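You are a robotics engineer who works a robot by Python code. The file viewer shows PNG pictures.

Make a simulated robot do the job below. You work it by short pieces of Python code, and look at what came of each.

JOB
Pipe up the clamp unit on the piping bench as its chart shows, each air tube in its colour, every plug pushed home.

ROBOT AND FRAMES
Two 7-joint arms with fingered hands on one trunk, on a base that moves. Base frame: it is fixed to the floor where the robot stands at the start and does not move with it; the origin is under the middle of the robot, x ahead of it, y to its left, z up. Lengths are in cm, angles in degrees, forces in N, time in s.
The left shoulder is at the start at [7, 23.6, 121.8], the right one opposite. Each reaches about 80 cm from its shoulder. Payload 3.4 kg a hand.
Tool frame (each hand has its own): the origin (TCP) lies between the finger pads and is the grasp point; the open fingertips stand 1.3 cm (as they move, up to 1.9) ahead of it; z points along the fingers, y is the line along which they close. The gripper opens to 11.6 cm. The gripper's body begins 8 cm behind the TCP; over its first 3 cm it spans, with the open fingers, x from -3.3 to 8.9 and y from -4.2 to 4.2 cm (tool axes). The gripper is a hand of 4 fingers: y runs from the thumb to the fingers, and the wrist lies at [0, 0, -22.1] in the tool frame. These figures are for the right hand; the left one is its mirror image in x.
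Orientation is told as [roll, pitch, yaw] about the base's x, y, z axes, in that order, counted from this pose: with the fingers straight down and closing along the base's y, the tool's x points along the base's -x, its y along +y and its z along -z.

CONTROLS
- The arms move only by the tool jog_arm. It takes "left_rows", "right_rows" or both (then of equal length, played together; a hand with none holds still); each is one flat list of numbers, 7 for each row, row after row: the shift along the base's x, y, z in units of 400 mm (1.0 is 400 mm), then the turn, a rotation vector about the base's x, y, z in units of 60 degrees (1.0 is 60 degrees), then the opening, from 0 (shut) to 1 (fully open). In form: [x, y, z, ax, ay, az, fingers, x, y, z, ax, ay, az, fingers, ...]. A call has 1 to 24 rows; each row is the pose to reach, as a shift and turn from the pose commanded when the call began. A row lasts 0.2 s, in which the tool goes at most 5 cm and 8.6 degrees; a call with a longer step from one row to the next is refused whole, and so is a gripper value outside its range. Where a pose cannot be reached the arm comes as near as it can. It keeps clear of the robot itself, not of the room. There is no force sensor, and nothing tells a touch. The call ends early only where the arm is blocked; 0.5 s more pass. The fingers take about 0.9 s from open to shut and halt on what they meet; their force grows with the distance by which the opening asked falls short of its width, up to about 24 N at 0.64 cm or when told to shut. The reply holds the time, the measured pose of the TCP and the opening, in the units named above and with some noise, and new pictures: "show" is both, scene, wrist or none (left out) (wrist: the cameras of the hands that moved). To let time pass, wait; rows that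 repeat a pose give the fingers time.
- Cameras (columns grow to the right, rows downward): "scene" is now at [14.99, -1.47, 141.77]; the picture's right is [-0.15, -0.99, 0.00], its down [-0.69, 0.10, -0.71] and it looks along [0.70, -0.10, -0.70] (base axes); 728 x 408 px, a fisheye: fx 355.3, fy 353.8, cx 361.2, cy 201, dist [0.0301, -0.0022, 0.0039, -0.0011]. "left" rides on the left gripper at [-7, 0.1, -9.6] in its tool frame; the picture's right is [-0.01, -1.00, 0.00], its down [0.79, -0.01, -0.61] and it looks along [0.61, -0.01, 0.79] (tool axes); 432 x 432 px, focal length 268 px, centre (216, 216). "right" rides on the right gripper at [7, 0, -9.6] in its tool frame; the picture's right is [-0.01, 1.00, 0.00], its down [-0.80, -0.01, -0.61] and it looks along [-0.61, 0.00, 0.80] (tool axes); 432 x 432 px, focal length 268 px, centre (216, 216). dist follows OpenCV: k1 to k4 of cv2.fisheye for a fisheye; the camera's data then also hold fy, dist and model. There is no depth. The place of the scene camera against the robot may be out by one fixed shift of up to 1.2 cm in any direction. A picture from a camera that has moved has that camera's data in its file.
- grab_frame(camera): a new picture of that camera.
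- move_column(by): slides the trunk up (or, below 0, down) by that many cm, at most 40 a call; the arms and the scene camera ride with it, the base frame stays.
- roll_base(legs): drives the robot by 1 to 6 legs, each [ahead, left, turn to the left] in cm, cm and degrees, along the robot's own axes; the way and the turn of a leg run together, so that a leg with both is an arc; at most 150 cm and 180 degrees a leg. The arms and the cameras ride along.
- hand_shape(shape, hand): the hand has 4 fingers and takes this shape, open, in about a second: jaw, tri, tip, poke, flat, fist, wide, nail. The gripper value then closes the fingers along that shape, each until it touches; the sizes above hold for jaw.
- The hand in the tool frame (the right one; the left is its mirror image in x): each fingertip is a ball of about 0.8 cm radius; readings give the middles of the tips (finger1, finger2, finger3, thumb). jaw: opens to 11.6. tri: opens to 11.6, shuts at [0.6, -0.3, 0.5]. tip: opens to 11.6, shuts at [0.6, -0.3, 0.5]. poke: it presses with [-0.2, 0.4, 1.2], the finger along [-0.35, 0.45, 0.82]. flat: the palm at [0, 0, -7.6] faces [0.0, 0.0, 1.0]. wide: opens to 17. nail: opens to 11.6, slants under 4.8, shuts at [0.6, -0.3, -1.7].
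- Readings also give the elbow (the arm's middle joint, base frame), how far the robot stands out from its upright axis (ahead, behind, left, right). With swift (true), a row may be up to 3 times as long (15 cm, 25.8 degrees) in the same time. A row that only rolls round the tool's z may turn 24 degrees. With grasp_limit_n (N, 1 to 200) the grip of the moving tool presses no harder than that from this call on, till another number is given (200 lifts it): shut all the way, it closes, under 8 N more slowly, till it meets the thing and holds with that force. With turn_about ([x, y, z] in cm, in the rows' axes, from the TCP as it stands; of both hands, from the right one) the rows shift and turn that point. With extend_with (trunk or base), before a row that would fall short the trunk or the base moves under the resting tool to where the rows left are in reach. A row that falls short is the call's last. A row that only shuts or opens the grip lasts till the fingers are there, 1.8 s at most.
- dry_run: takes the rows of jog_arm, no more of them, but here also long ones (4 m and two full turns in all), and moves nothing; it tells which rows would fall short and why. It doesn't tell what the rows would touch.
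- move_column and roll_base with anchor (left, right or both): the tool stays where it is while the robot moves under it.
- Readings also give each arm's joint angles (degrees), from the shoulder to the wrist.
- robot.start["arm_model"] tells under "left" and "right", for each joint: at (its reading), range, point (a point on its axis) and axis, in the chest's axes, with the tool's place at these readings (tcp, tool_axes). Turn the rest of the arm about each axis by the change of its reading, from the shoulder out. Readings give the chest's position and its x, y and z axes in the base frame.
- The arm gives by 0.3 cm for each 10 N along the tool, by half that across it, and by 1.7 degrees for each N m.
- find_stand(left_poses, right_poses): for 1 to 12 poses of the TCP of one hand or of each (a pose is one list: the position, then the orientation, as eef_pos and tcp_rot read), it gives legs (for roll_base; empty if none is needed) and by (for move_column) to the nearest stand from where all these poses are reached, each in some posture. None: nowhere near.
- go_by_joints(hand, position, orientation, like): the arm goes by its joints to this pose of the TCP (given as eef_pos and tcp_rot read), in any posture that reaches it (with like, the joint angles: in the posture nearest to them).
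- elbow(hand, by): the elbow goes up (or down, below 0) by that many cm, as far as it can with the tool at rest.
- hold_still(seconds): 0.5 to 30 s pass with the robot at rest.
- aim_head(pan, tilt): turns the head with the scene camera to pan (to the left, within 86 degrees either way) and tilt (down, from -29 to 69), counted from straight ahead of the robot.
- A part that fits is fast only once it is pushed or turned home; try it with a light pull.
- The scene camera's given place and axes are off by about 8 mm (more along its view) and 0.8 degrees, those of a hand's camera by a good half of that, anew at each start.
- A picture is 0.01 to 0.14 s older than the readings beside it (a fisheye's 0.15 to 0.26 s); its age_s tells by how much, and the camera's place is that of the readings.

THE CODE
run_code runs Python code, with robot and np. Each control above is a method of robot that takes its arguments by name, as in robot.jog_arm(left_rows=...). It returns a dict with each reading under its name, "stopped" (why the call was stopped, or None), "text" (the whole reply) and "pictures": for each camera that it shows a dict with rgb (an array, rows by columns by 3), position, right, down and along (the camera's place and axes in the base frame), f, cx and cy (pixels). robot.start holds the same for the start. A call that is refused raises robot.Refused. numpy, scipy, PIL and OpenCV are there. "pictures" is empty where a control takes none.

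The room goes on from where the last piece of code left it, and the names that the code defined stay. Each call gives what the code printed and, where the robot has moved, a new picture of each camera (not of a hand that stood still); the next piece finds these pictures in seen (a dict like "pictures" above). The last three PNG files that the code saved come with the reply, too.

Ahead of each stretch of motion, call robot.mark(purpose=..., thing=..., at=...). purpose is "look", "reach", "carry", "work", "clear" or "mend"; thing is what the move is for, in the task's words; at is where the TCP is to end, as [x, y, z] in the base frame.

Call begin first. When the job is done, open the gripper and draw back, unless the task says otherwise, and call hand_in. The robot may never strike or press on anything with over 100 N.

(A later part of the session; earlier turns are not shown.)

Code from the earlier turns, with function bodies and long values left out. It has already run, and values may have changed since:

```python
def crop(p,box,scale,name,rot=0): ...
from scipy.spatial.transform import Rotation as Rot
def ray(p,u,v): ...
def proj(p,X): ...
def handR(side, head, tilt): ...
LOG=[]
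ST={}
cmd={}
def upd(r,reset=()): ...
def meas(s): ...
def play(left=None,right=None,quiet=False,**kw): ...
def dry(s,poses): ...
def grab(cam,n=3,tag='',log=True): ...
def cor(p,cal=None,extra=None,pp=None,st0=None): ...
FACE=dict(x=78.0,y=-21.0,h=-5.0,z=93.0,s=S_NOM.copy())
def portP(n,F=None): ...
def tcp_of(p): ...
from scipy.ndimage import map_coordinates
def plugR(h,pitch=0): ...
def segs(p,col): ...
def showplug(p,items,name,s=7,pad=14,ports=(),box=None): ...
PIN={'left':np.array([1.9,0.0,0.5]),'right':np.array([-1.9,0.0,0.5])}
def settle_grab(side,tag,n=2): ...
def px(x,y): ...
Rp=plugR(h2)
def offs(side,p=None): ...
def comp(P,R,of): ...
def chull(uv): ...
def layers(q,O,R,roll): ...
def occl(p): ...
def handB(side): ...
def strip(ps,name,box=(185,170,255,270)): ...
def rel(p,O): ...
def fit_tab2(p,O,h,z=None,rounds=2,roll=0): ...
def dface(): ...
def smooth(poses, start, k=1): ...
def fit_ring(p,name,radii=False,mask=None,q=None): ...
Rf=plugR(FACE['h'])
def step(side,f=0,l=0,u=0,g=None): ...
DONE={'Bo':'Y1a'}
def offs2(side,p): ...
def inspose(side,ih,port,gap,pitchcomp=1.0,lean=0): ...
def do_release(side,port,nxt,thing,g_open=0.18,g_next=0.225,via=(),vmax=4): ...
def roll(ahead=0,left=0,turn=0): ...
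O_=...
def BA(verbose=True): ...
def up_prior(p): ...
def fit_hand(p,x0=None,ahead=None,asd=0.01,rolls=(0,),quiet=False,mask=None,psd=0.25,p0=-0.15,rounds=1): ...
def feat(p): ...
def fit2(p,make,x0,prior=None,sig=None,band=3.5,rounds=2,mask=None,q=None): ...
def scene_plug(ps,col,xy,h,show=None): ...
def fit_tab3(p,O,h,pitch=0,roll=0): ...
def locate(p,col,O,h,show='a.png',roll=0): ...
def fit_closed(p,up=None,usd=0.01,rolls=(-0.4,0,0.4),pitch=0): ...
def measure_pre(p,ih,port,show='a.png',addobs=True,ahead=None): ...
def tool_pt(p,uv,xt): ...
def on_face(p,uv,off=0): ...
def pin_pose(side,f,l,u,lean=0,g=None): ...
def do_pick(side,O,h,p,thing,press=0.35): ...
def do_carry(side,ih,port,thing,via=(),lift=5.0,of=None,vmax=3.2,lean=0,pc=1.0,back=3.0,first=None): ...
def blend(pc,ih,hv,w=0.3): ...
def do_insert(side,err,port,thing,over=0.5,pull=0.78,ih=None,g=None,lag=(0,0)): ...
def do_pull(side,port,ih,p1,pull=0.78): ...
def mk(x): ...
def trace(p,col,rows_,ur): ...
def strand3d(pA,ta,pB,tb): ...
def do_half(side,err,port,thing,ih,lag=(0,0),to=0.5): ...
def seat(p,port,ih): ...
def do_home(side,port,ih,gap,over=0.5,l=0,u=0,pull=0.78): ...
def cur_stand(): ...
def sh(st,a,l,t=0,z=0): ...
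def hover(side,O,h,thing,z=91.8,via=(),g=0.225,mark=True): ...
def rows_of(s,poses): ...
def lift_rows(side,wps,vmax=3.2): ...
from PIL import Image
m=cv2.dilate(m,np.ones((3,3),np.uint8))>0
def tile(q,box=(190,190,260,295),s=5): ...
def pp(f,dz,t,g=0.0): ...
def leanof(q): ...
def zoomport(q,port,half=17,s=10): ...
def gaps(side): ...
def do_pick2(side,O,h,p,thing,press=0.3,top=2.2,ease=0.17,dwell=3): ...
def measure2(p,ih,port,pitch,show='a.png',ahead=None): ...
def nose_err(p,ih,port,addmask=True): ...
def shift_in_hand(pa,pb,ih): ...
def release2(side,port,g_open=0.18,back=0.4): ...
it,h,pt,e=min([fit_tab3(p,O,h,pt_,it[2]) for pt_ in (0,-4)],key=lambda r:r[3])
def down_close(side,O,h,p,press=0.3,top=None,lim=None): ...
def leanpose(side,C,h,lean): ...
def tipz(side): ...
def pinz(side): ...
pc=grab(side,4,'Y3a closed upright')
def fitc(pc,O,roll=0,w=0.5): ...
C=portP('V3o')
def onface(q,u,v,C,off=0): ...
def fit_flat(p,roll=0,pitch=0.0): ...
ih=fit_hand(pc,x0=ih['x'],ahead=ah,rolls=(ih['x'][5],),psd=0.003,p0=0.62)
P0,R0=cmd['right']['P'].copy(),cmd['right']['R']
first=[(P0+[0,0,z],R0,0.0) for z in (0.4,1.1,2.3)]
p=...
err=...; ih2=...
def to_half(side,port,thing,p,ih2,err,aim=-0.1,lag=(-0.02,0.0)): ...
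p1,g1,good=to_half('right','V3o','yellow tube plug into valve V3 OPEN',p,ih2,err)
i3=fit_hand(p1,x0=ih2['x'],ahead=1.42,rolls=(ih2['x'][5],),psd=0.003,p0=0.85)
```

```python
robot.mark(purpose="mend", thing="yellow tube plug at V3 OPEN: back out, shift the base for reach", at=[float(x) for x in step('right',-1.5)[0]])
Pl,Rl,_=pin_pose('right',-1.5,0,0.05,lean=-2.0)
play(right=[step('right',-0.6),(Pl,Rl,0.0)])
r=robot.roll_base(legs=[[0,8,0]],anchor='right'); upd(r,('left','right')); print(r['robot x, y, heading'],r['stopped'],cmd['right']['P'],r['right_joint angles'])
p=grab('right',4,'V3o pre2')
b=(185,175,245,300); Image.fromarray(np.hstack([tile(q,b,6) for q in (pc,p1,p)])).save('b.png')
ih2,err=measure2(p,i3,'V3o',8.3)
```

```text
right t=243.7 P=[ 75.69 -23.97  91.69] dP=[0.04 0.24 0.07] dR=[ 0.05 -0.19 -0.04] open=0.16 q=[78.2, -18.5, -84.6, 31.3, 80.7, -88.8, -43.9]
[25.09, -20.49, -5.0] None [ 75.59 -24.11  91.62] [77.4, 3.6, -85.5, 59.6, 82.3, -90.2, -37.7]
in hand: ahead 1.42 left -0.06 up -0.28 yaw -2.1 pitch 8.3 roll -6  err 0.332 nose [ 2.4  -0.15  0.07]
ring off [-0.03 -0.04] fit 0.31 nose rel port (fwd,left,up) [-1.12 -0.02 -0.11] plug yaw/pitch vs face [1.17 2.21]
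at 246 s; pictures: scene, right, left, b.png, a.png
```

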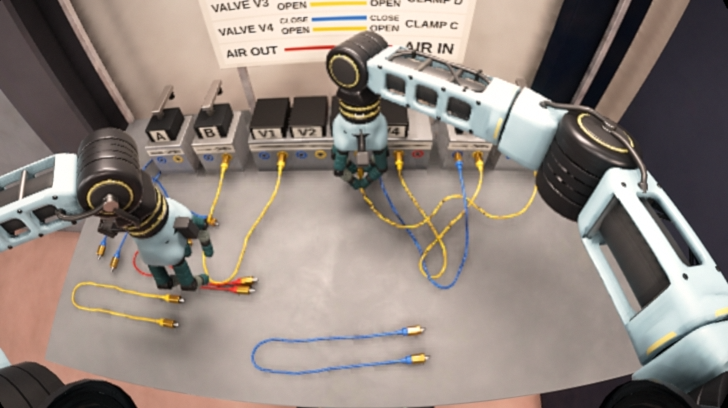

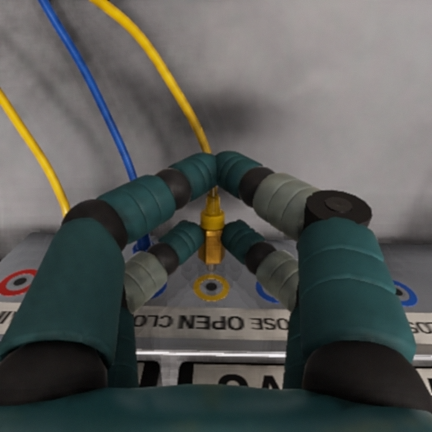

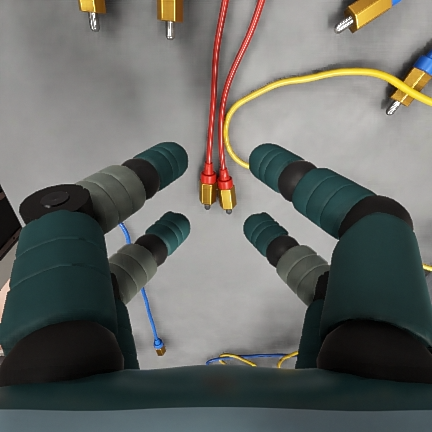

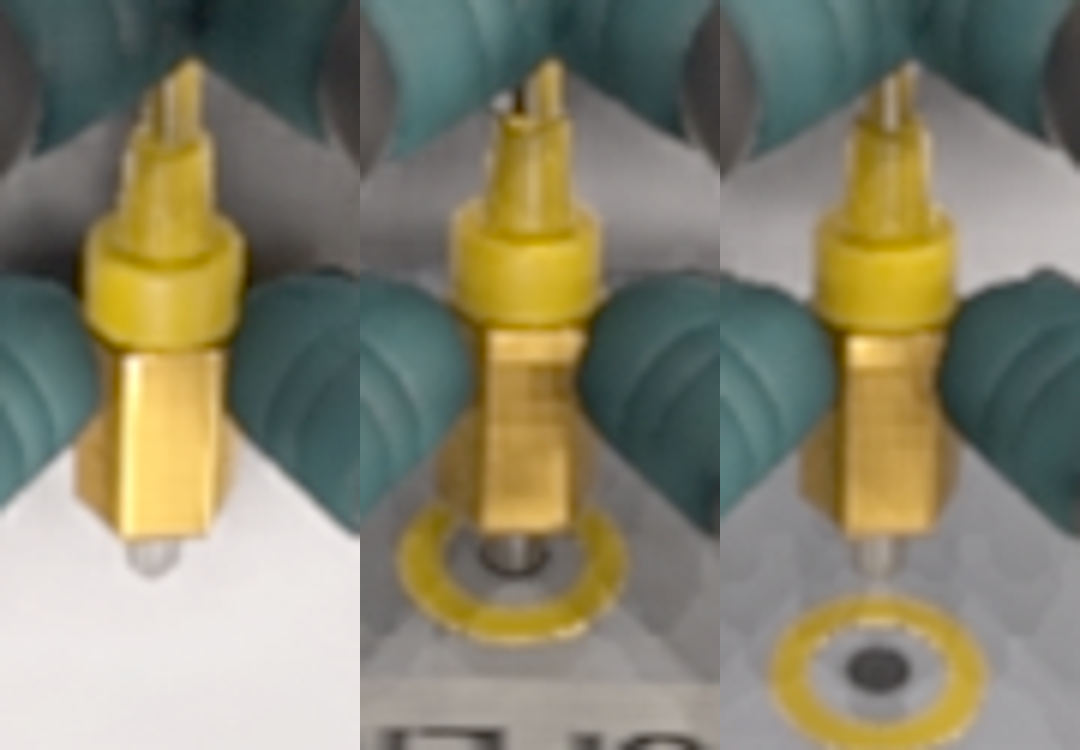

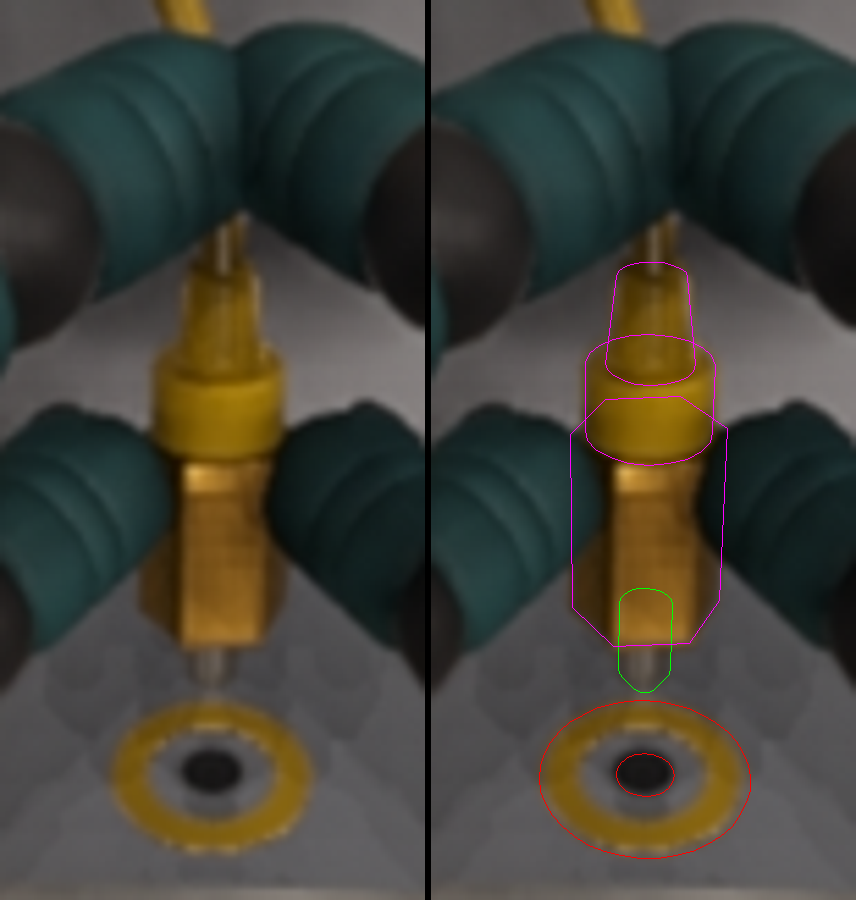

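```python
print(dry('right',[step('right',f) for f in (1,2,3)]))
p1,g1,good=to_half('right','V3o','yellow tube plug into valve V3 OPEN',p,ih2,err,aim=-0.02)
if good:
    ok=do_home('right','V3o',ih2,g1,over=0.45,u=0.03,pull=0.92); print(ok, gaps('right'), shift_in_hand(p1,LOG[-1],ih2))
```

```text
every row is in reach
right fingertips at the last pose, as now bent (base frame): [[76.7, -23.6, 91.4], [80.5, -23.3, 91.0], [80.5, -25.6, 91.0], [76.8, -24.6, 91.5]]
right t=248.0 P=[ 76.5  -24.17  91.93] dP=[0.07 0.01 0.22] dR=[0. 0. 0.] open=0.16 q=[77.8, 1.9, -85.2, 55.6, 82.3, -90.3, -40.1]
mouth [-0.08 -0.07 -0.01] slip (array([0., 0.]), 1.0)
right t=248.9 P=[ 76.97 -24.23  91.8 ] dP=[-0.16 -0.04  0.09] dR=[ 0.   0.1 -0. ] open=0.16 q=[77.8, 0.2, -85.1, 52.0, 82.3, -90.1, -42.0]
half: nose [ 0.36  0.06 -0.13] slip px (array([ 0.25, -1.  ]), 0.98) gap 0.78 [ 2.25  1.01 -0.06]
at 249 s; pictures: scene, right, b.png
```

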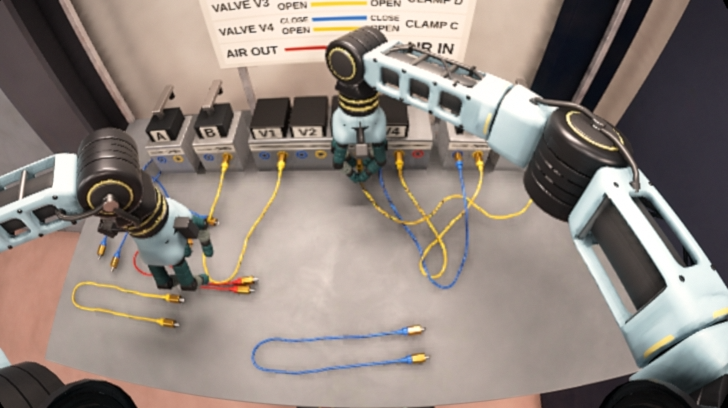

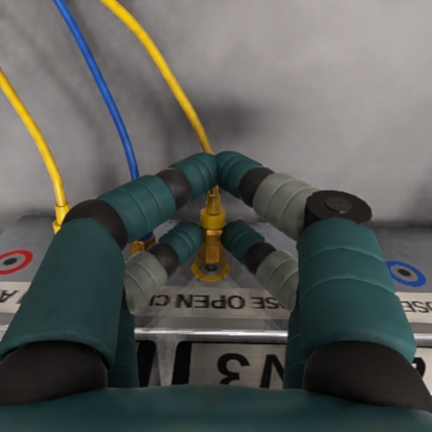

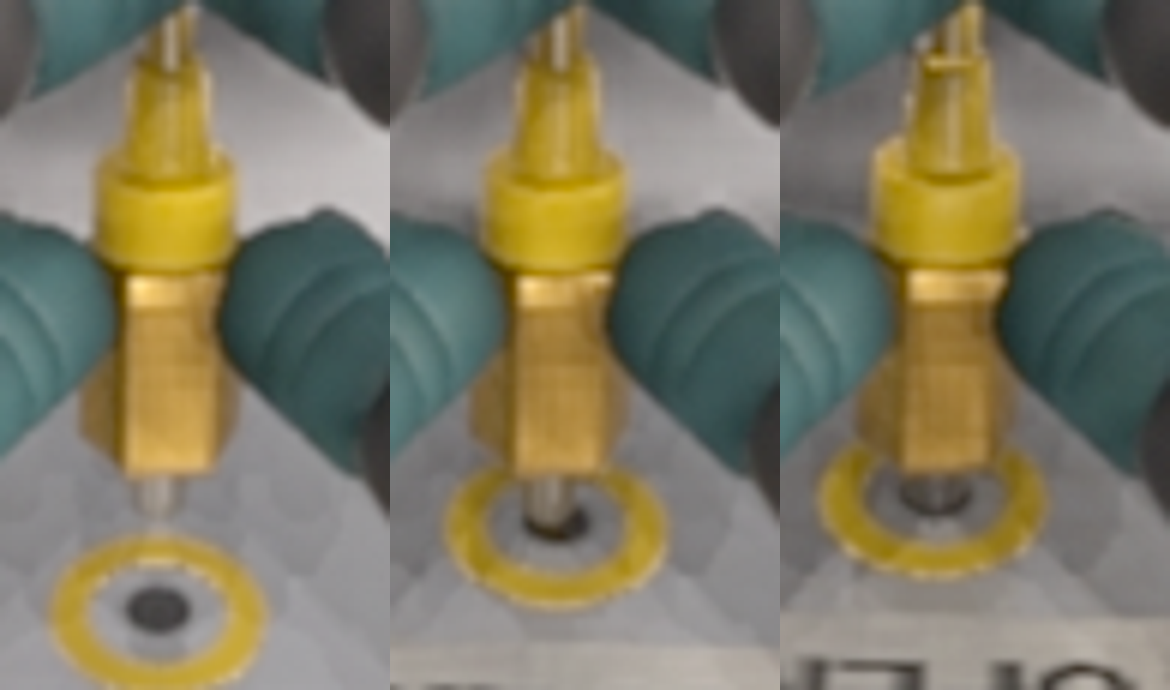

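```python
play(right=[step('right',0.12,-0.02,0.1),step('right',0.35,-0.02,0.1)])
p2=grab('right',4,'V3o half2'); s2=shift_in_hand(p1,p2,ih2); g2=seat(p2,'V3o',ih2)[0]; print(nose_err(p2,ih2,'V3o'),s2,'gap',g2)
b=(185,185,250,300); Image.fromarray(np.hstack([tile(q,b,6) for q in (p1,p2)])).save('b.png')
if g2<0.58 and abs(s2[0][1])<1.6:
    ok=do_home('right','V3o',ih2,g2,over=0.45,u=0.0,pull=0.92); print(ok, gaps('right'), shift_in_hand(p2,LOG[-1],ih2))
```

```text
right t=249.8 P=[ 77.21 -24.15  91.8 ] dP=[-0.27  0.09 -0.01] dR=[ 0.   0.1 -0. ] open=0.16 q=[78.0, -0.7, -85.0, 50.1, 82.4, -90.3, -42.9]
[0.49 0.08 0.1 ] (array([ 0.  , -0.25]), 0.99) gap 0.5900000000000007
at 250 s; pictures: scene, b.png
```

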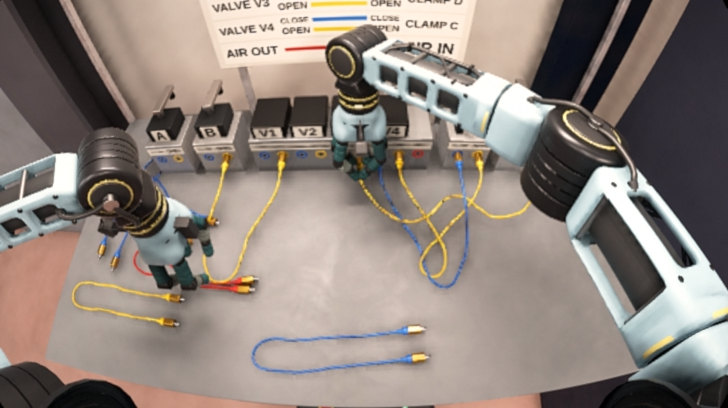

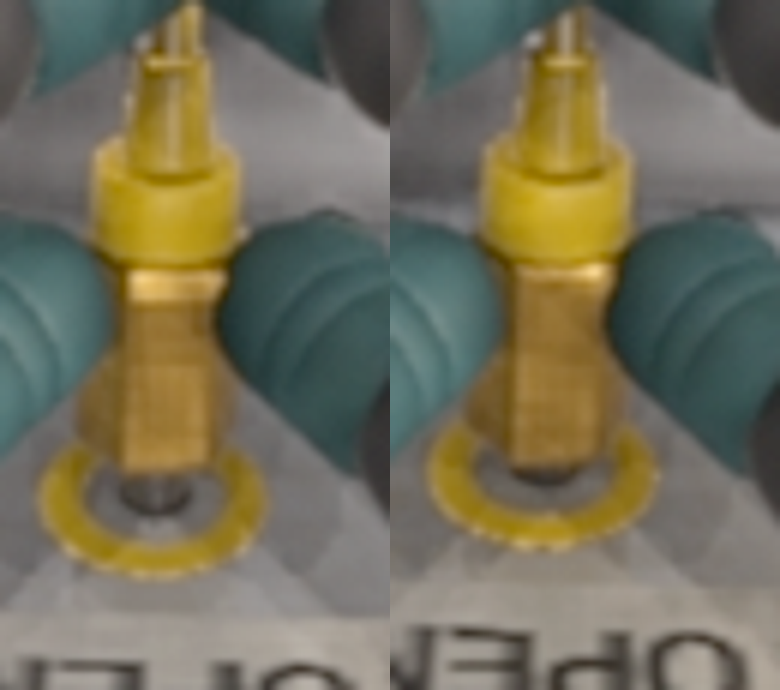

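```python
ok=do_home('right','V3o',ih2,0.55,over=0.38,u=0.0,pull=0.95); print(ok, gaps('right'), shift_in_hand(p2,LOG[-1],ih2))
```

```text
right t=250.9 P=[ 77.93 -24.14  92.22] dP=[-0.48  0.18  0.41] dR=[ 0.19 -0.41 -0.32] open=0.01 q=[78.5, -2.4, -84.6, 46.3, 82.2, -90.0, -44.8]
gap when pushed -0.15 pin [-1.22  0.06  0.62]
right t=252.0 P=[ 77.58 -24.17  92.18] dP=[0.12 0.07 0.37] dR=[-0.01 -0.5   0.  ] open=0.01 q=[78.3, -0.1, -84.5, 51.2, 81.9, -90.4, -42.4]
gap when pulled -0.17
True (np.float64(1.5), np.float64(1.1600000000000001), np.float64(-0.12)) (array([  0.25, -10.  ]), 0.9)
at 252 s; pictures: scene, right, a.png
```

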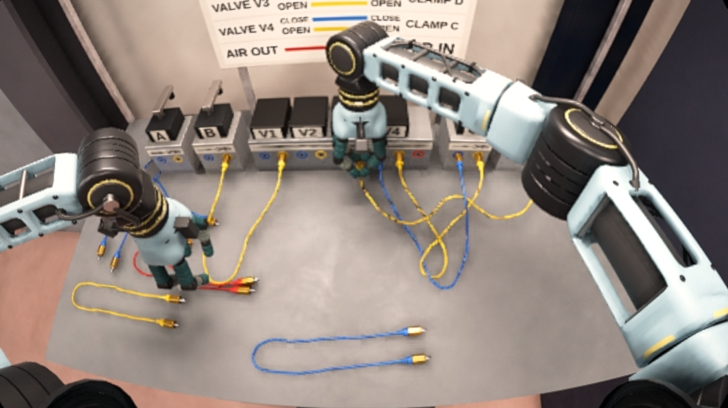

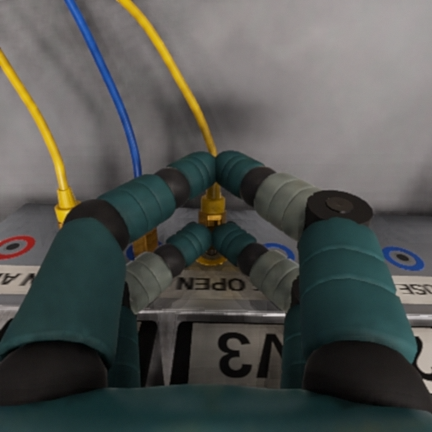

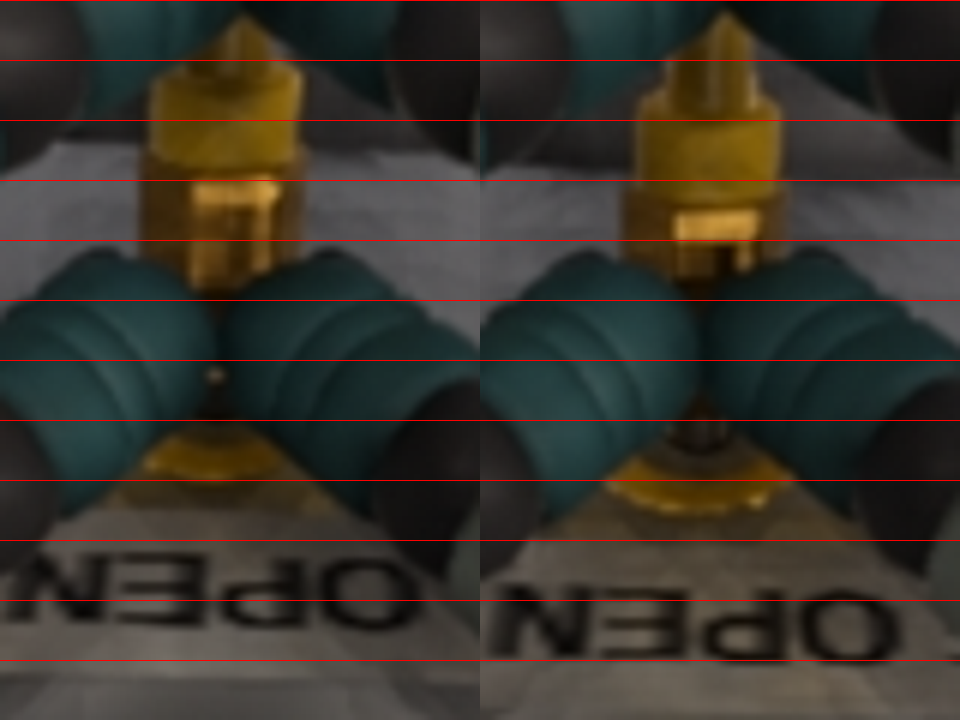

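```python
DONE['V3o']=False; DONE.pop('V3o')
pw=grab('right',6,'V3o wedged')
def fit_inport(p,port,gap=0.6,pitch=6,roll=0,fixgap=False):
    C=portP(port)
    def mk(x):
        Rp=Rf@plugR(x[1]*10,x[2]*10); return C+Rf@np.array([0,x[4],x[5]])-Rp[:,0]*x[0],Rp,x[3]*30
    uv,xr,e=fit_ring(p,port,mask=None) if False else (None,np.zeros(2),0)
    pri=lambda x:[x[4]/0.06,x[5]/0.02,(x[0]-gap)/(0.005 if fixgap else 5)]
    x,e,sd=fit2(p,mk,[gap,0.01,pitch/10,roll/30,0.001,0.001],prior=pri,rounds=2)
    print('in port: gap %.2f yaw %.1f pitch %.1f roll %.0f left %.2f up %.2f err %.3f'%(x[0],x[1]*10,x[2]*10,x[3]*30,x[4],x[5],e)); return mk(x),x
for g_,pt in ((0.5,8),(0.7,6),(0.7,14)): it,x=fit_inport(pw,'V3o',g_,pt,-5)
showplug(pw,[it],'a.png',ports=['V3o'],pad=22)
ps=grab('scene',6,'V3o wedged'); u,v=proj(cor(ps),portP('V3o')); crop(ps,(int(u)-40,int(v)-20,int(u)+50,int(v)+55),11,'b.png')
# finger geometry from a picture with open fingers
po=[q for q in LOG if q['tag']=='Y3a over'][-1]; q=cor(po); P,R=tcp_of(po)
def ontool(u,v,x=-1.9):
    o,d=ray(q,u,v); o=R.T@(o-P); d=R.T@d; return o+d*((x-o[0])/d[0])
for uv in ((174,234),(152,258),(106,293),(252,234),(277,258),(322,292)): print(uv,ontool(*uv))
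Image.fromarray(tile(po,(80,200,350,340),5)).save('c.png')
```

```text
in port: gap 0.50 yaw -0.4 pitch 7.4 roll -8 left 0.07 up -0.00 err 0.347
in port: gap 0.50 yaw -0.5 pitch 7.4 roll -8 left 0.07 up -0.00 err 0.347
in port: gap 0.51 yaw -0.6 pitch 7.4 roll -8 left 0.07 up -0.00 err 0.346
(174, 234) [-1.9  -2.01  0.78]
(152, 258) [-1.9  -2.82 -0.9 ]
(106, 293) [-1.9  -4.33 -2.84]
(252, 234) [-1.9   1.99  0.71]
(277, 258) [-1.9   2.96 -0.98]
(322, 292) [-1.9   4.42 -2.88]
at 252 s; pictures: a.png, b.png, c.png
```

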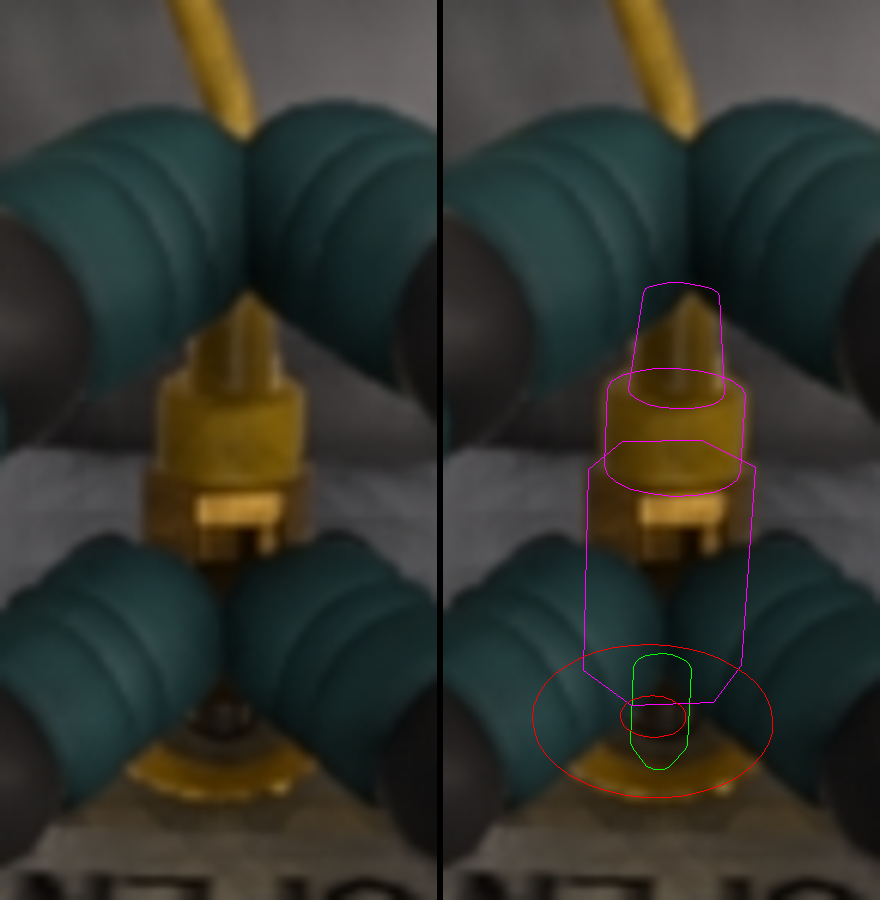

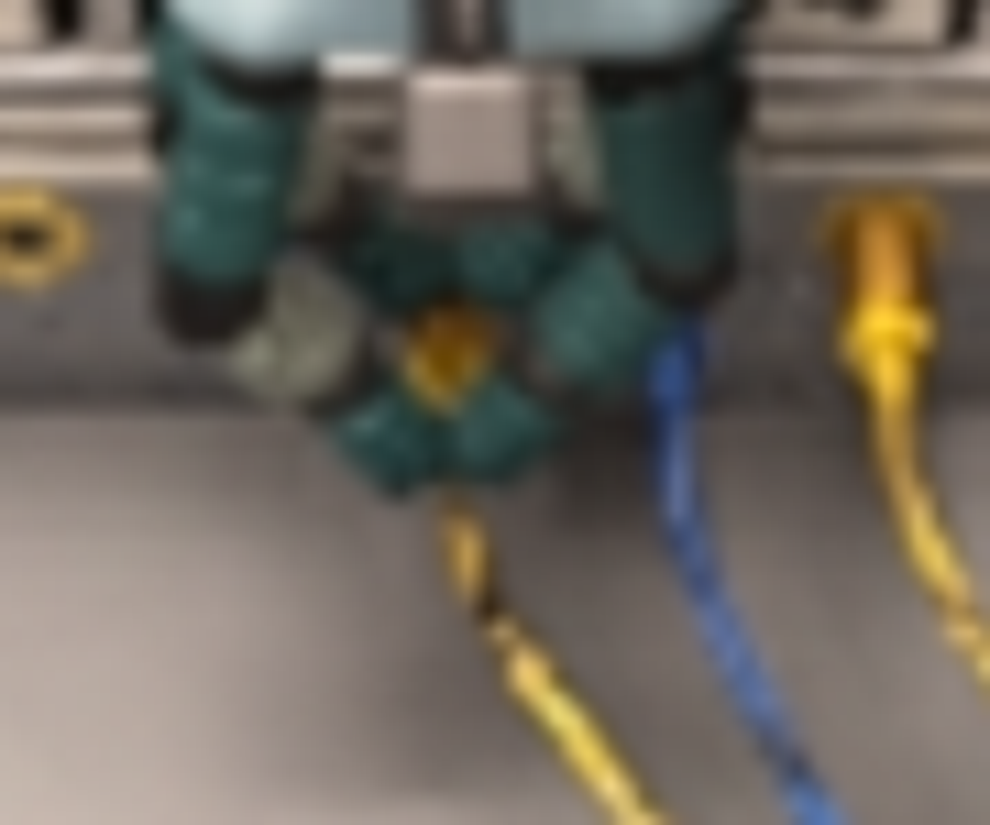

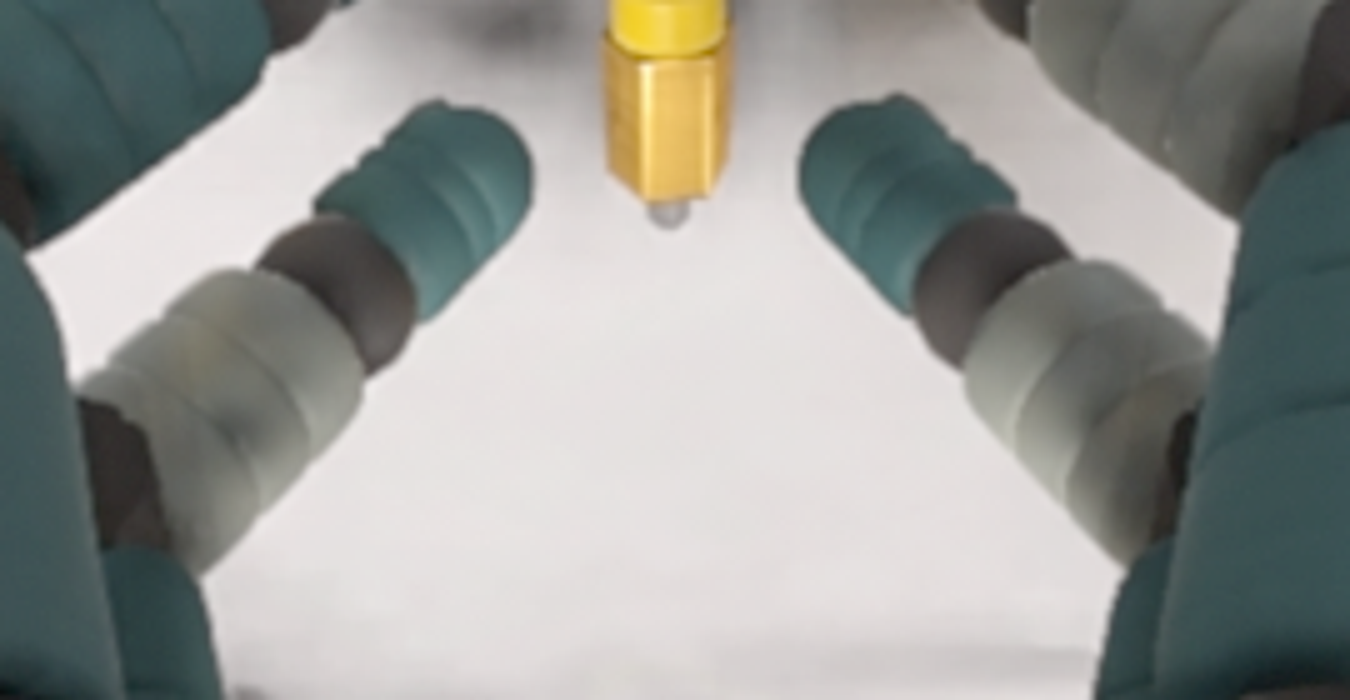

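```python
robot.mark(purpose="mend", thing="yellow plug half in V3 OPEN: pinch it anew at its middle height", at=[float(x) for x in step('right',-0.6,0,-0.6)[0]])
play(right=[step('right',0,0,0.3,0.0),step('right',0,0,0.3,0.17)])
po=grab('right',5,'V3o free')
it,x=fit_inport(po,'V3o',0.55,5,-7)
showplug(po,[it],'a.png',ports=['V3o'],pad=22); print(ST['right_fingertips'])
```

```text
right t=253.0 P=[ 77.43 -24.02  92.25] dP=[-0.03  0.22  0.14] dR=[0. 0. 0.] open=2.06 q=[78.3, -0.3, -84.4, 50.9, 82.1, -90.7, -42.6]
in port: gap 0.99 yaw 0.2 pitch -7.6 roll -9 left -0.01 up -0.01 err 0.369
[[1.91, 1.83, 0.43], [-1.87, 1.81, 0.46], [-1.93, -1.77, 0.41], [1.78, -1.82, 0.38]]
at 253 s; pictures: scene, right, a.png
```

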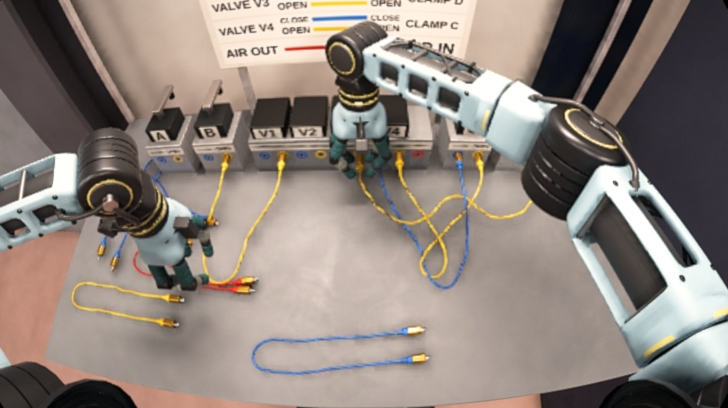

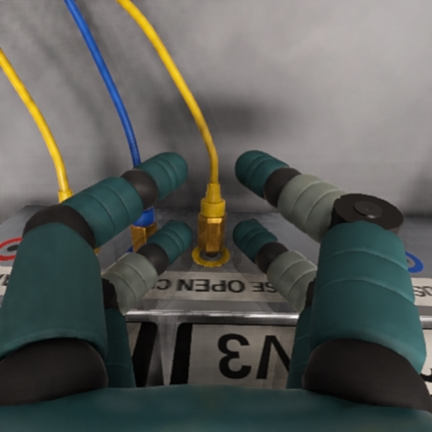

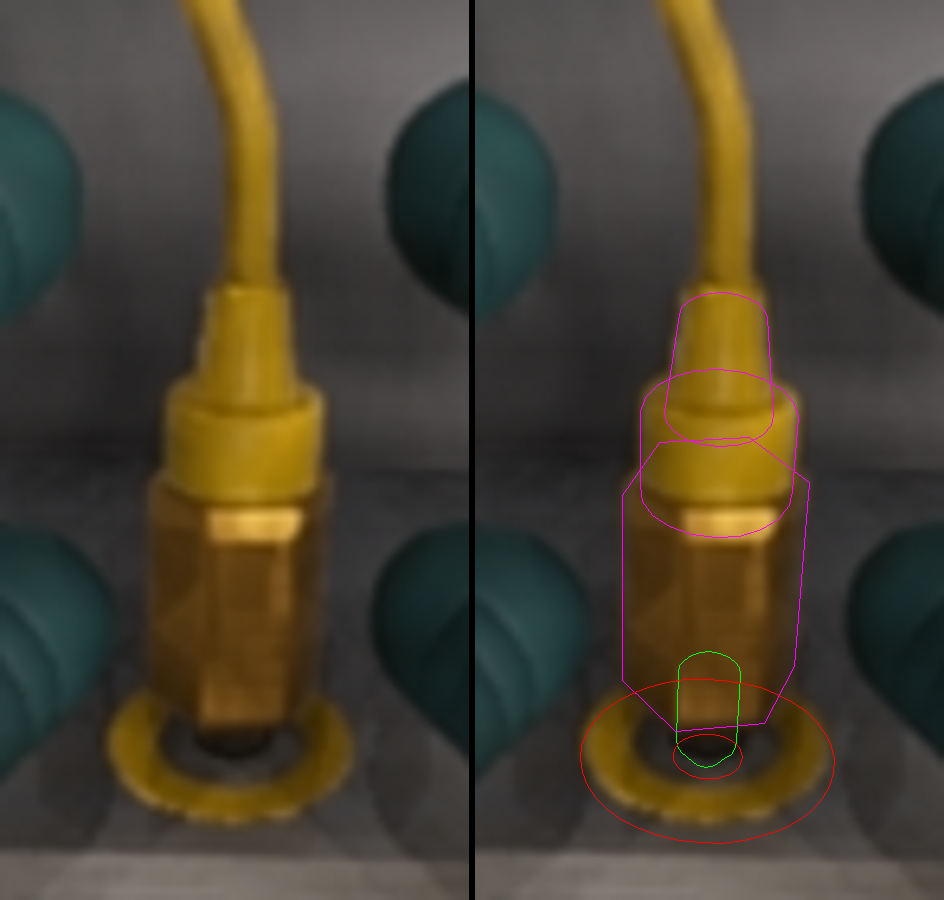

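```python
def profile(p,u0,v0,u1,v1,w=2):
    n=int(abs(v1-v0)*4); us=np.linspace(u0,u1,n); vs=np.linspace(v0,v1,n)
    f=p['rgb'].astype(float); return vs,np.array([np.mean([map_coordinates(f[...,c],[vs,us+d],order=3) for d in np.linspace(-w,w,5)],0) for c in range(3)]).T
import matplotlib; matplotlib.use('Agg'); import matplotlib.pyplot as plt
fig,ax=plt.subplots(2,1,figsize=(14,8))
for a,(pp,ua,ub) in zip(ax,((po,213.5,210.5),(pc,214,210))):
    vs,pr=profile(pp,ua,175,ub,280,w=1.5)
    for c,k in enumerate('rgb'): a.plot(vs,pr[:,c],k)
    a.set_xticks(range(175,281,5)); a.grid()
plt.tight_layout(); plt.savefig('a.png',dpi=90); plt.close()
q=cor(po); C=portP('V3o'); m=np.zeros((432,432),np.uint8); m[170:254,198:226]=1
uv,xr,e=fit_ring(po,'V3o',mask=m>0); print(uv,proj(q,C),xr,e)
for gap in (0.45,0.55,0.65):
    for pt in (0,4,8):
        Rp=Rf@plugR(0,pt); O_=C+Rf[:,1:]@xr[:2]-Rp[:,0]*gap
        print(gap,pt,[round(proj(q,O_-Rp[:,0]*a+Rp[:,2]*r)[1],1) for a,r in ((0,0.63),(1.96,0.58),(2.66,0.58),(3.51,0.31),(3.51,-0.31))])
q=cor(pc); O_,Rp,_=ih['it']; print('ref',[round(proj(q,O_-Rp[:,0]*a+Rp[:,2]*r)[1],1) for a,r in ((0,0.63),(1.96,0.58),(2.66,0.58),(3.51,0.31),(3.51,-0.31))])
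```

```text
Traceback (most recent call last):
  File "code142", line 5, in <module>
    import matplotlib; matplotlib.use('Agg'); import matplotlib.pyplot as plt
    ^^^^^^^^^^^^^^^^^
ModuleNotFoundError: No module named 'matplotlib'
at 253 s; pictures: none, as the robot has not moved
```

```python
from PIL import ImageDraw
def plotprof(items,name,v0=175,v1=280):
    W,H=1365,260; im=Image.new('RGB',(W,(H+130)*len(items)),'white'); d=ImageDraw.Draw(im); sx=W/(v1-v0)
    for i,(pp,ua,ub) in enumerate(items):
        y0=i*(H+130); vs,pr=profile(pp,ua,v0,ub,v1,w=1.5)
        for v in range(v0,v1,5): d.line([((v-v0)*sx,y0),((v-v0)*sx,y0+H)],fill=(200,200,200)); d.text(((v-v0)*sx+2,y0+2),str(v),fill='black')
        for c,k in enumerate(('red','green','blue')): d.line([((v-v0)*sx,y0+H-x*H/230) for v,x in zip(vs,pr[:,c])],fill=k,width=2)
        uc=(ua+ub)/2; U,V=np.meshgrid(np.linspace(uc-16,uc+16,130),np.linspace(v0,v1,W),indexing='ij')
        t=np.stack([map_coordinates(pp['rgb'][...,c].astype(float),[V,U],order=1) for c in range(3)],-1); im.paste(Image.fromarray(np.clip((t/255)**0.7*280,0,255).astype(np.uint8)),(0,y0+H))
    im.save(name)
plotprof([(po,213.5,210.5),(pc,214,210)],'a.png')
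q=cor(po); C=portP('V3o'); m=np.zeros((432,432),np.uint8); m[170:254,198:226]=1
uv,xr,e=fit_ring(po,'V3o',mask=m>0); print(uv,proj(q,C),xr,e)
FE=((0,0.63),(1.96,0.58),(2.66,0.58),(3.51,0.31),(3.51,-0.31))
for gap in (0.45,0.55,0.65):
    for pt in (0,4,8):
        Rp=Rf@plugR(0,pt); O_=C+Rf[:,1:]@xr[:2]-Rp[:,0]*gap
        print(gap,pt,[float(round(proj(q,O_-Rp[:,0]*a+Rp[:,2]*r)[1],1)) for a,r in FE])
q=cor(pc); O_,Rp,_=ih['it']; print('ref',[float(round(proj(q,O_-Rp[:,0]*a+Rp[:,2]*r)[1],1)) for a,r in FE])
```

```text
[210.55 253.71] [210.71 256.11] [-0.01 -0.21  0.   -0.   -0.  ] 0.4965849961301253
0.45 0 [254.6, 223.2, 211.1, 192.9, 187.4]
0.45 4 [253.6, 220.8, 208.3, 190.1, 185.6]
0.45 8 [252.6, 218.7, 205.8, 187.9, 184.3]
0.55 0 [253.1, 221.5, 209.3, 191.0, 185.5]
0.55 4 [252.0, 219.1, 206.4, 188.2, 183.8]
0.55 8 [250.9, 216.9, 203.9, 185.9, 182.5]
0.65 0 [251.7, 219.8, 207.5, 189.1, 183.7]
0.65 4 [250.5, 217.3, 204.6, 186.3, 181.9]
0.65 8 [249.3, 215.1, 202.0, 183.9, 180.6]
ref [264.5, 232.9, 220.6, 201.9, 195.9]
at 253 s; pictures: a.png
```

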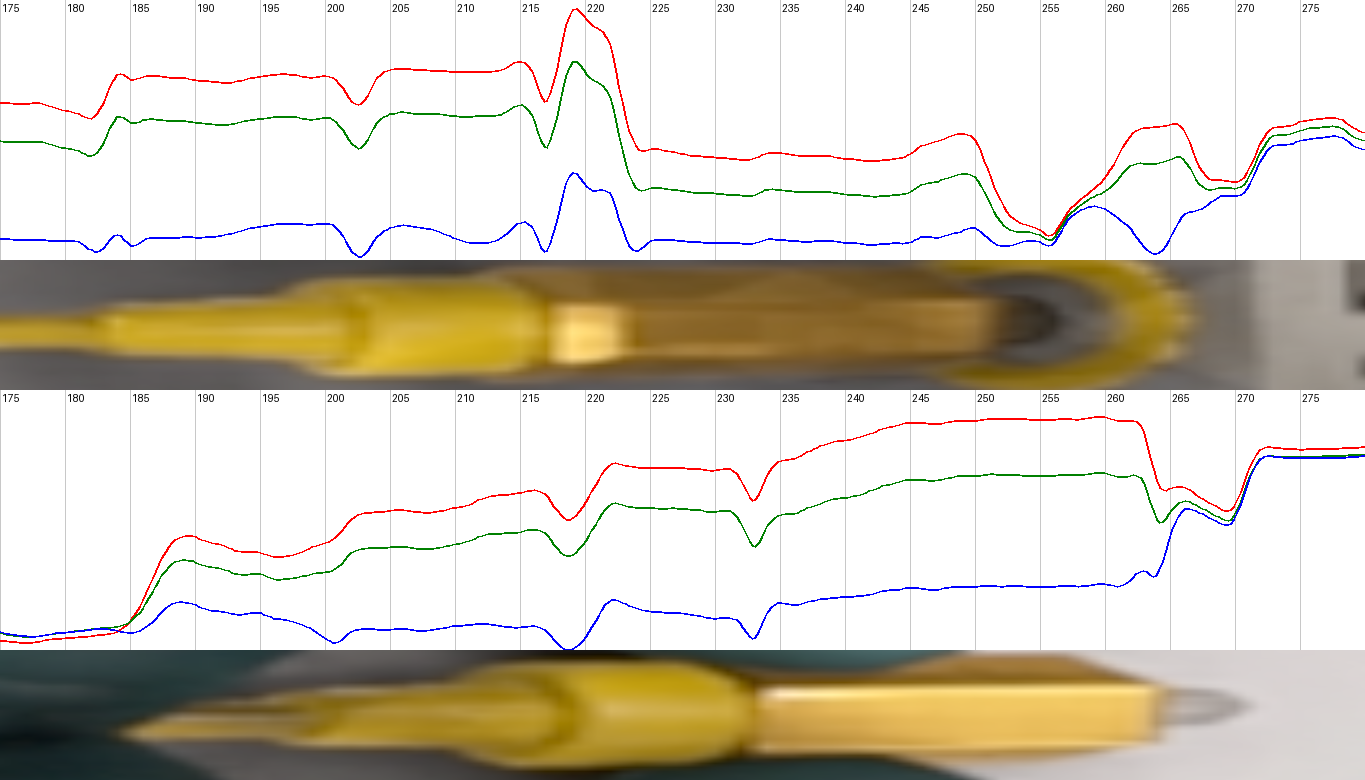

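```python
def portpose(side,port,f,l,u,lean=0,roll=0,yaw=0):
    """pinch point at port+(f,l,u) in the face's axes; roll>0 tips the hand's top to the right"""
    R=Rot.from_rotvec(Rf[:,0]*np.radians(roll)).as_matrix()@Rot.from_rotvec(-Rf[:,1]*np.radians(lean)).as_matrix()@handR(side,FACE['h']+yaw,0)
    return portP(port)+Rf@np.array([f,l,u])-R@PIN[side],R
def pinrel(side,port,m=True):
    P,R=meas(side) if m else (cmd[side]['P'],cmd[side]['R']); return (P+R@PIN[side]-portP(port))@Rf
print(pinrel('right','V3o'),pinrel('right','V3o',False))
P1,R1=portpose('right','V3o',-1.95,-0.1,0.1,lean=-2,roll=-5); P2,R2=portpose('right','V3o',-2.08,-0.1,-0.55,lean=0,roll=-8)
rows=[(P1,R1,0.17),(P2,R2,0.17)]
print(dry('right',rows+[(P2+dface()*1.3,R2,0.17)])); play(right=rows)
print(pinrel('right','V3o'))
pg=grab('right',5,'V3o straddle')
q=cor(pg); C=portP('V3o'); Rp=Rf@plugR(0,9.5); O_=C-Rp[:,0]*0.5
showplug(pg,[(O_,Rp,-8)],'a.png',ports=['V3o'],pad=30); print(rel(pg,O_))
```

```text
[-1.7   0.26  0.64] [-1.65  0.05  0.5 ]
every row is in reach
right fingertips at the last pose, as now bent (base frame): [[76.6, -22.4, 90.2], [80.4, -22.8, 90.1], [80.1, -26.3, 90.7], [76.4, -26.0, 90.7]]
right t=254.0 P=[ 76.99 -24.23  90.96] dP=[ 0.02 -0.06  0.11] dR=[-0.1   0.01  0.33] open=2.09 q=[78.5, -1.9, -89.4, 55.3, 75.6, -90.8, -32.6]
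[-2.05 -0.15 -0.44]
[1.54 0.06 0.39]
at 254 s; pictures: scene, right, a.png
```

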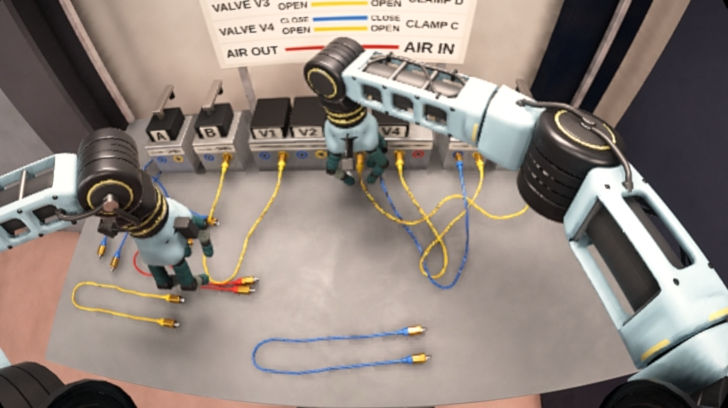

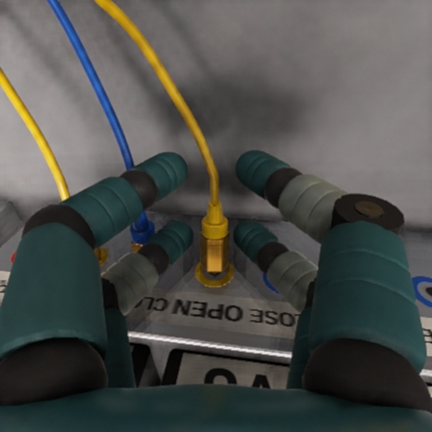

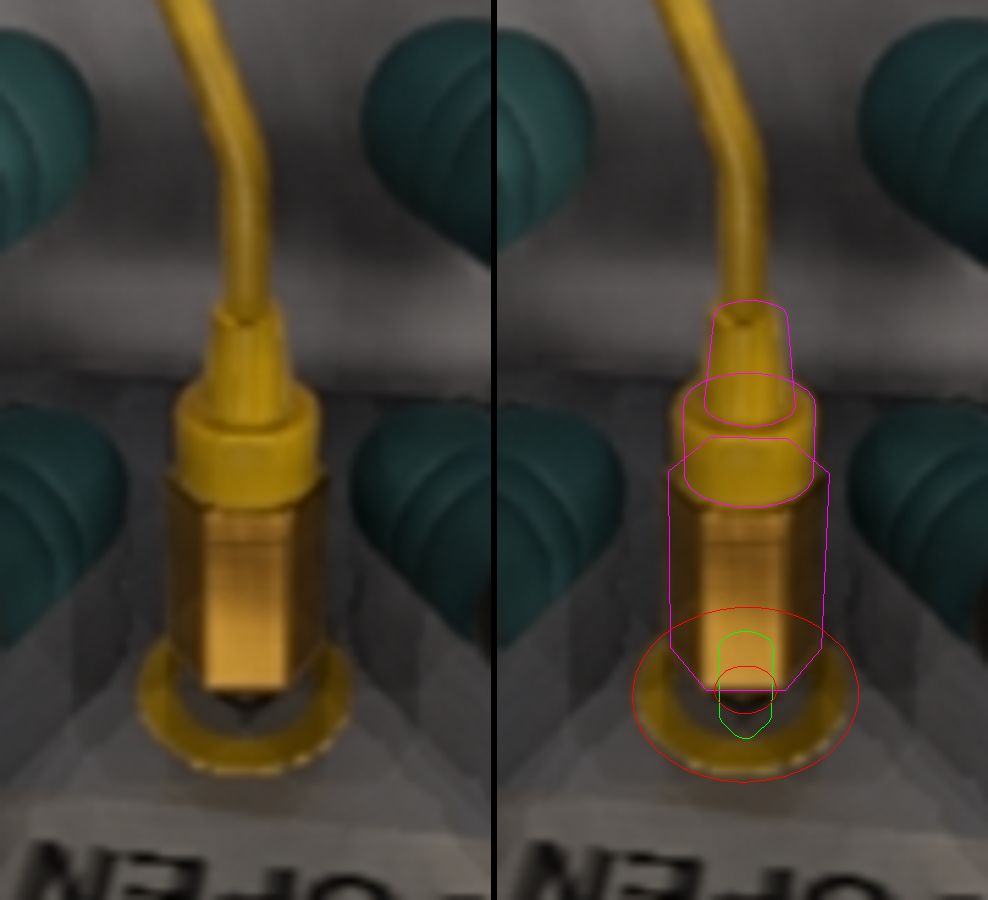

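```python
play(right=[step('right',0,0.03,0,0.0)],grasp_limit_n=16); print(np.round(gaps('right'),2))
if gaps('right')[0]>2.62: play(right=[step('right')]*2); print(np.round(gaps('right'),2))
pc=grab('right',4,'V3o regrip'); print(pinrel('right','V3o'),ST['right_fingertips'])
b=(185,185,250,300); Image.fromarray(np.hstack([tile(q,b,6) for q in (pg,pc)])).save('b.png')
plotprof([(pg,214,214),(pc,214,214)],'a.png',185,290)
```

```text
right t=255.7 P=[ 77.05 -24.21  90.9 ] dP=[ 0.08 -0.07  0.05] dR=[-0.09  0.11  0.33] open=0.0 q=[78.4, -2.1, -89.4, 55.0, 75.6, -90.8, -32.8]
[2.54 1.56 0.12]
[-1.99 -0.12 -0.5 ] [[1.93, 0.85, 0.62], [-1.95, 1.39, 0.43], [-1.93, -1.15, 0.4], [1.96, -0.71, 0.59]]
at 256 s; pictures: scene, right, b.png, a.png
```

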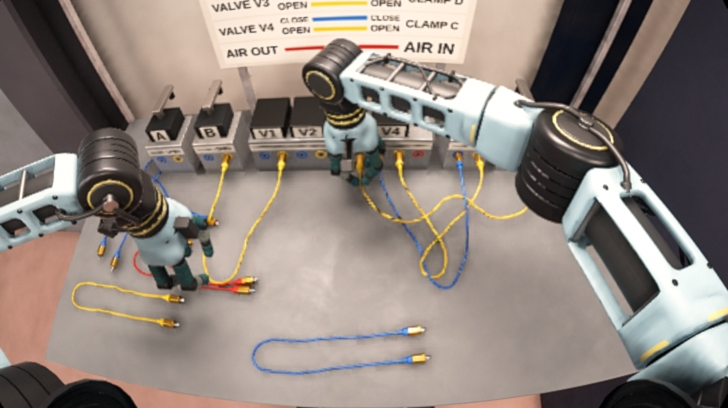

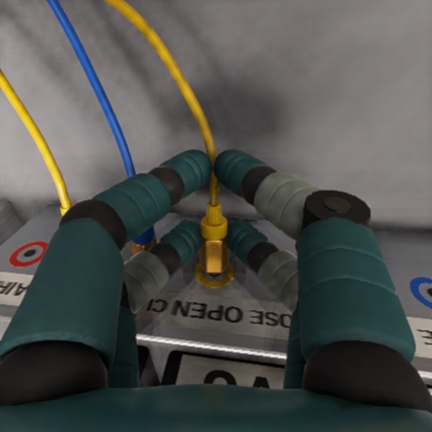

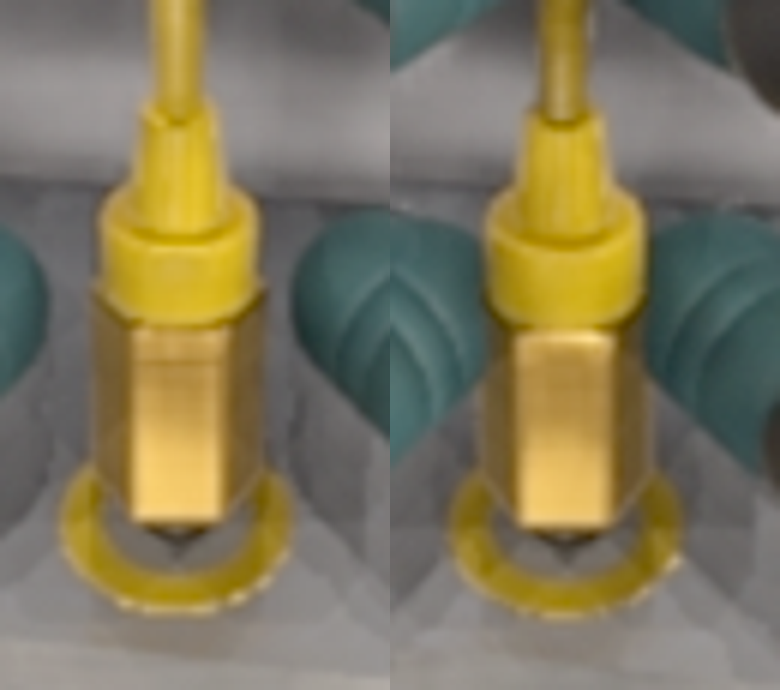

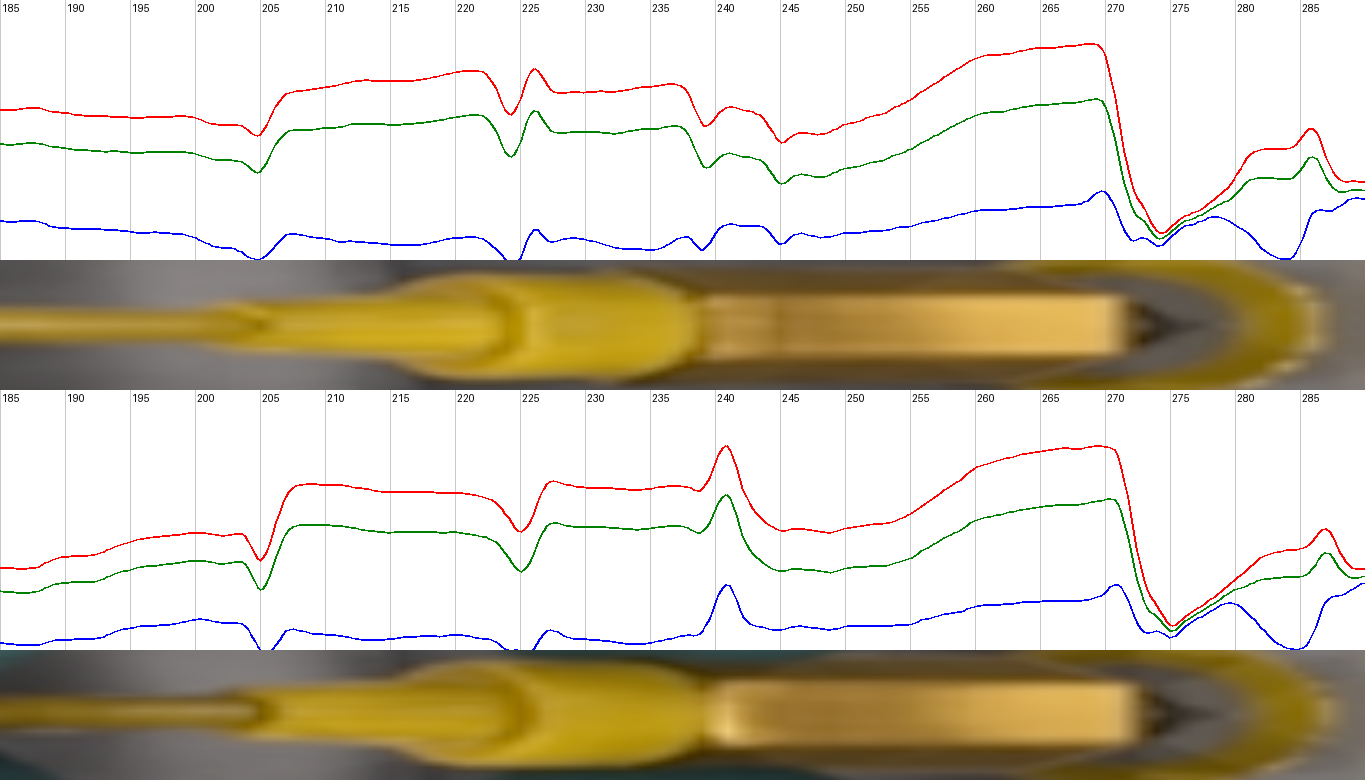

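```python
robot.mark(purpose="work", thing='yellow tube plug into valve V3 OPEN', at=[float(x) for x in step('right',0.55,0,0.36)[0]])
play(right=[pin_pose('right',0.0,0.03,0.22,lean=-2.3),pin_pose('right',0.15,0.05,0.4,lean=-4),pin_pose('right',0.5,0.05,0.4,lean=-4),pin_pose('right',0.85,0.05,0.4,lean=-4)])
p3=grab('right',4,'V3o home2'); print(pinrel('right','V3o'),np.round(gaps('right'),2))
Image.fromarray(np.hstack([tile(q,b,6) for q in (pc,p3)])).save('b.png')
plotprof([(pc,214,214),(p3,214,214)],'a.png',185,290)
```

```text
right t=257.1 P=[ 77.66 -24.12  91.27] dP=[-0.2   0.05 -0.11] dR=[-0.06  0.51  0.14] open=0.0 q=[78.7, -7.9, -88.0, 41.8, 78.1, -93.0, -40.6]
[-1.44  0.01 -0.28] [2.34 1.61 0.02]
at 257 s; pictures: scene, right, b.png, a.png
```

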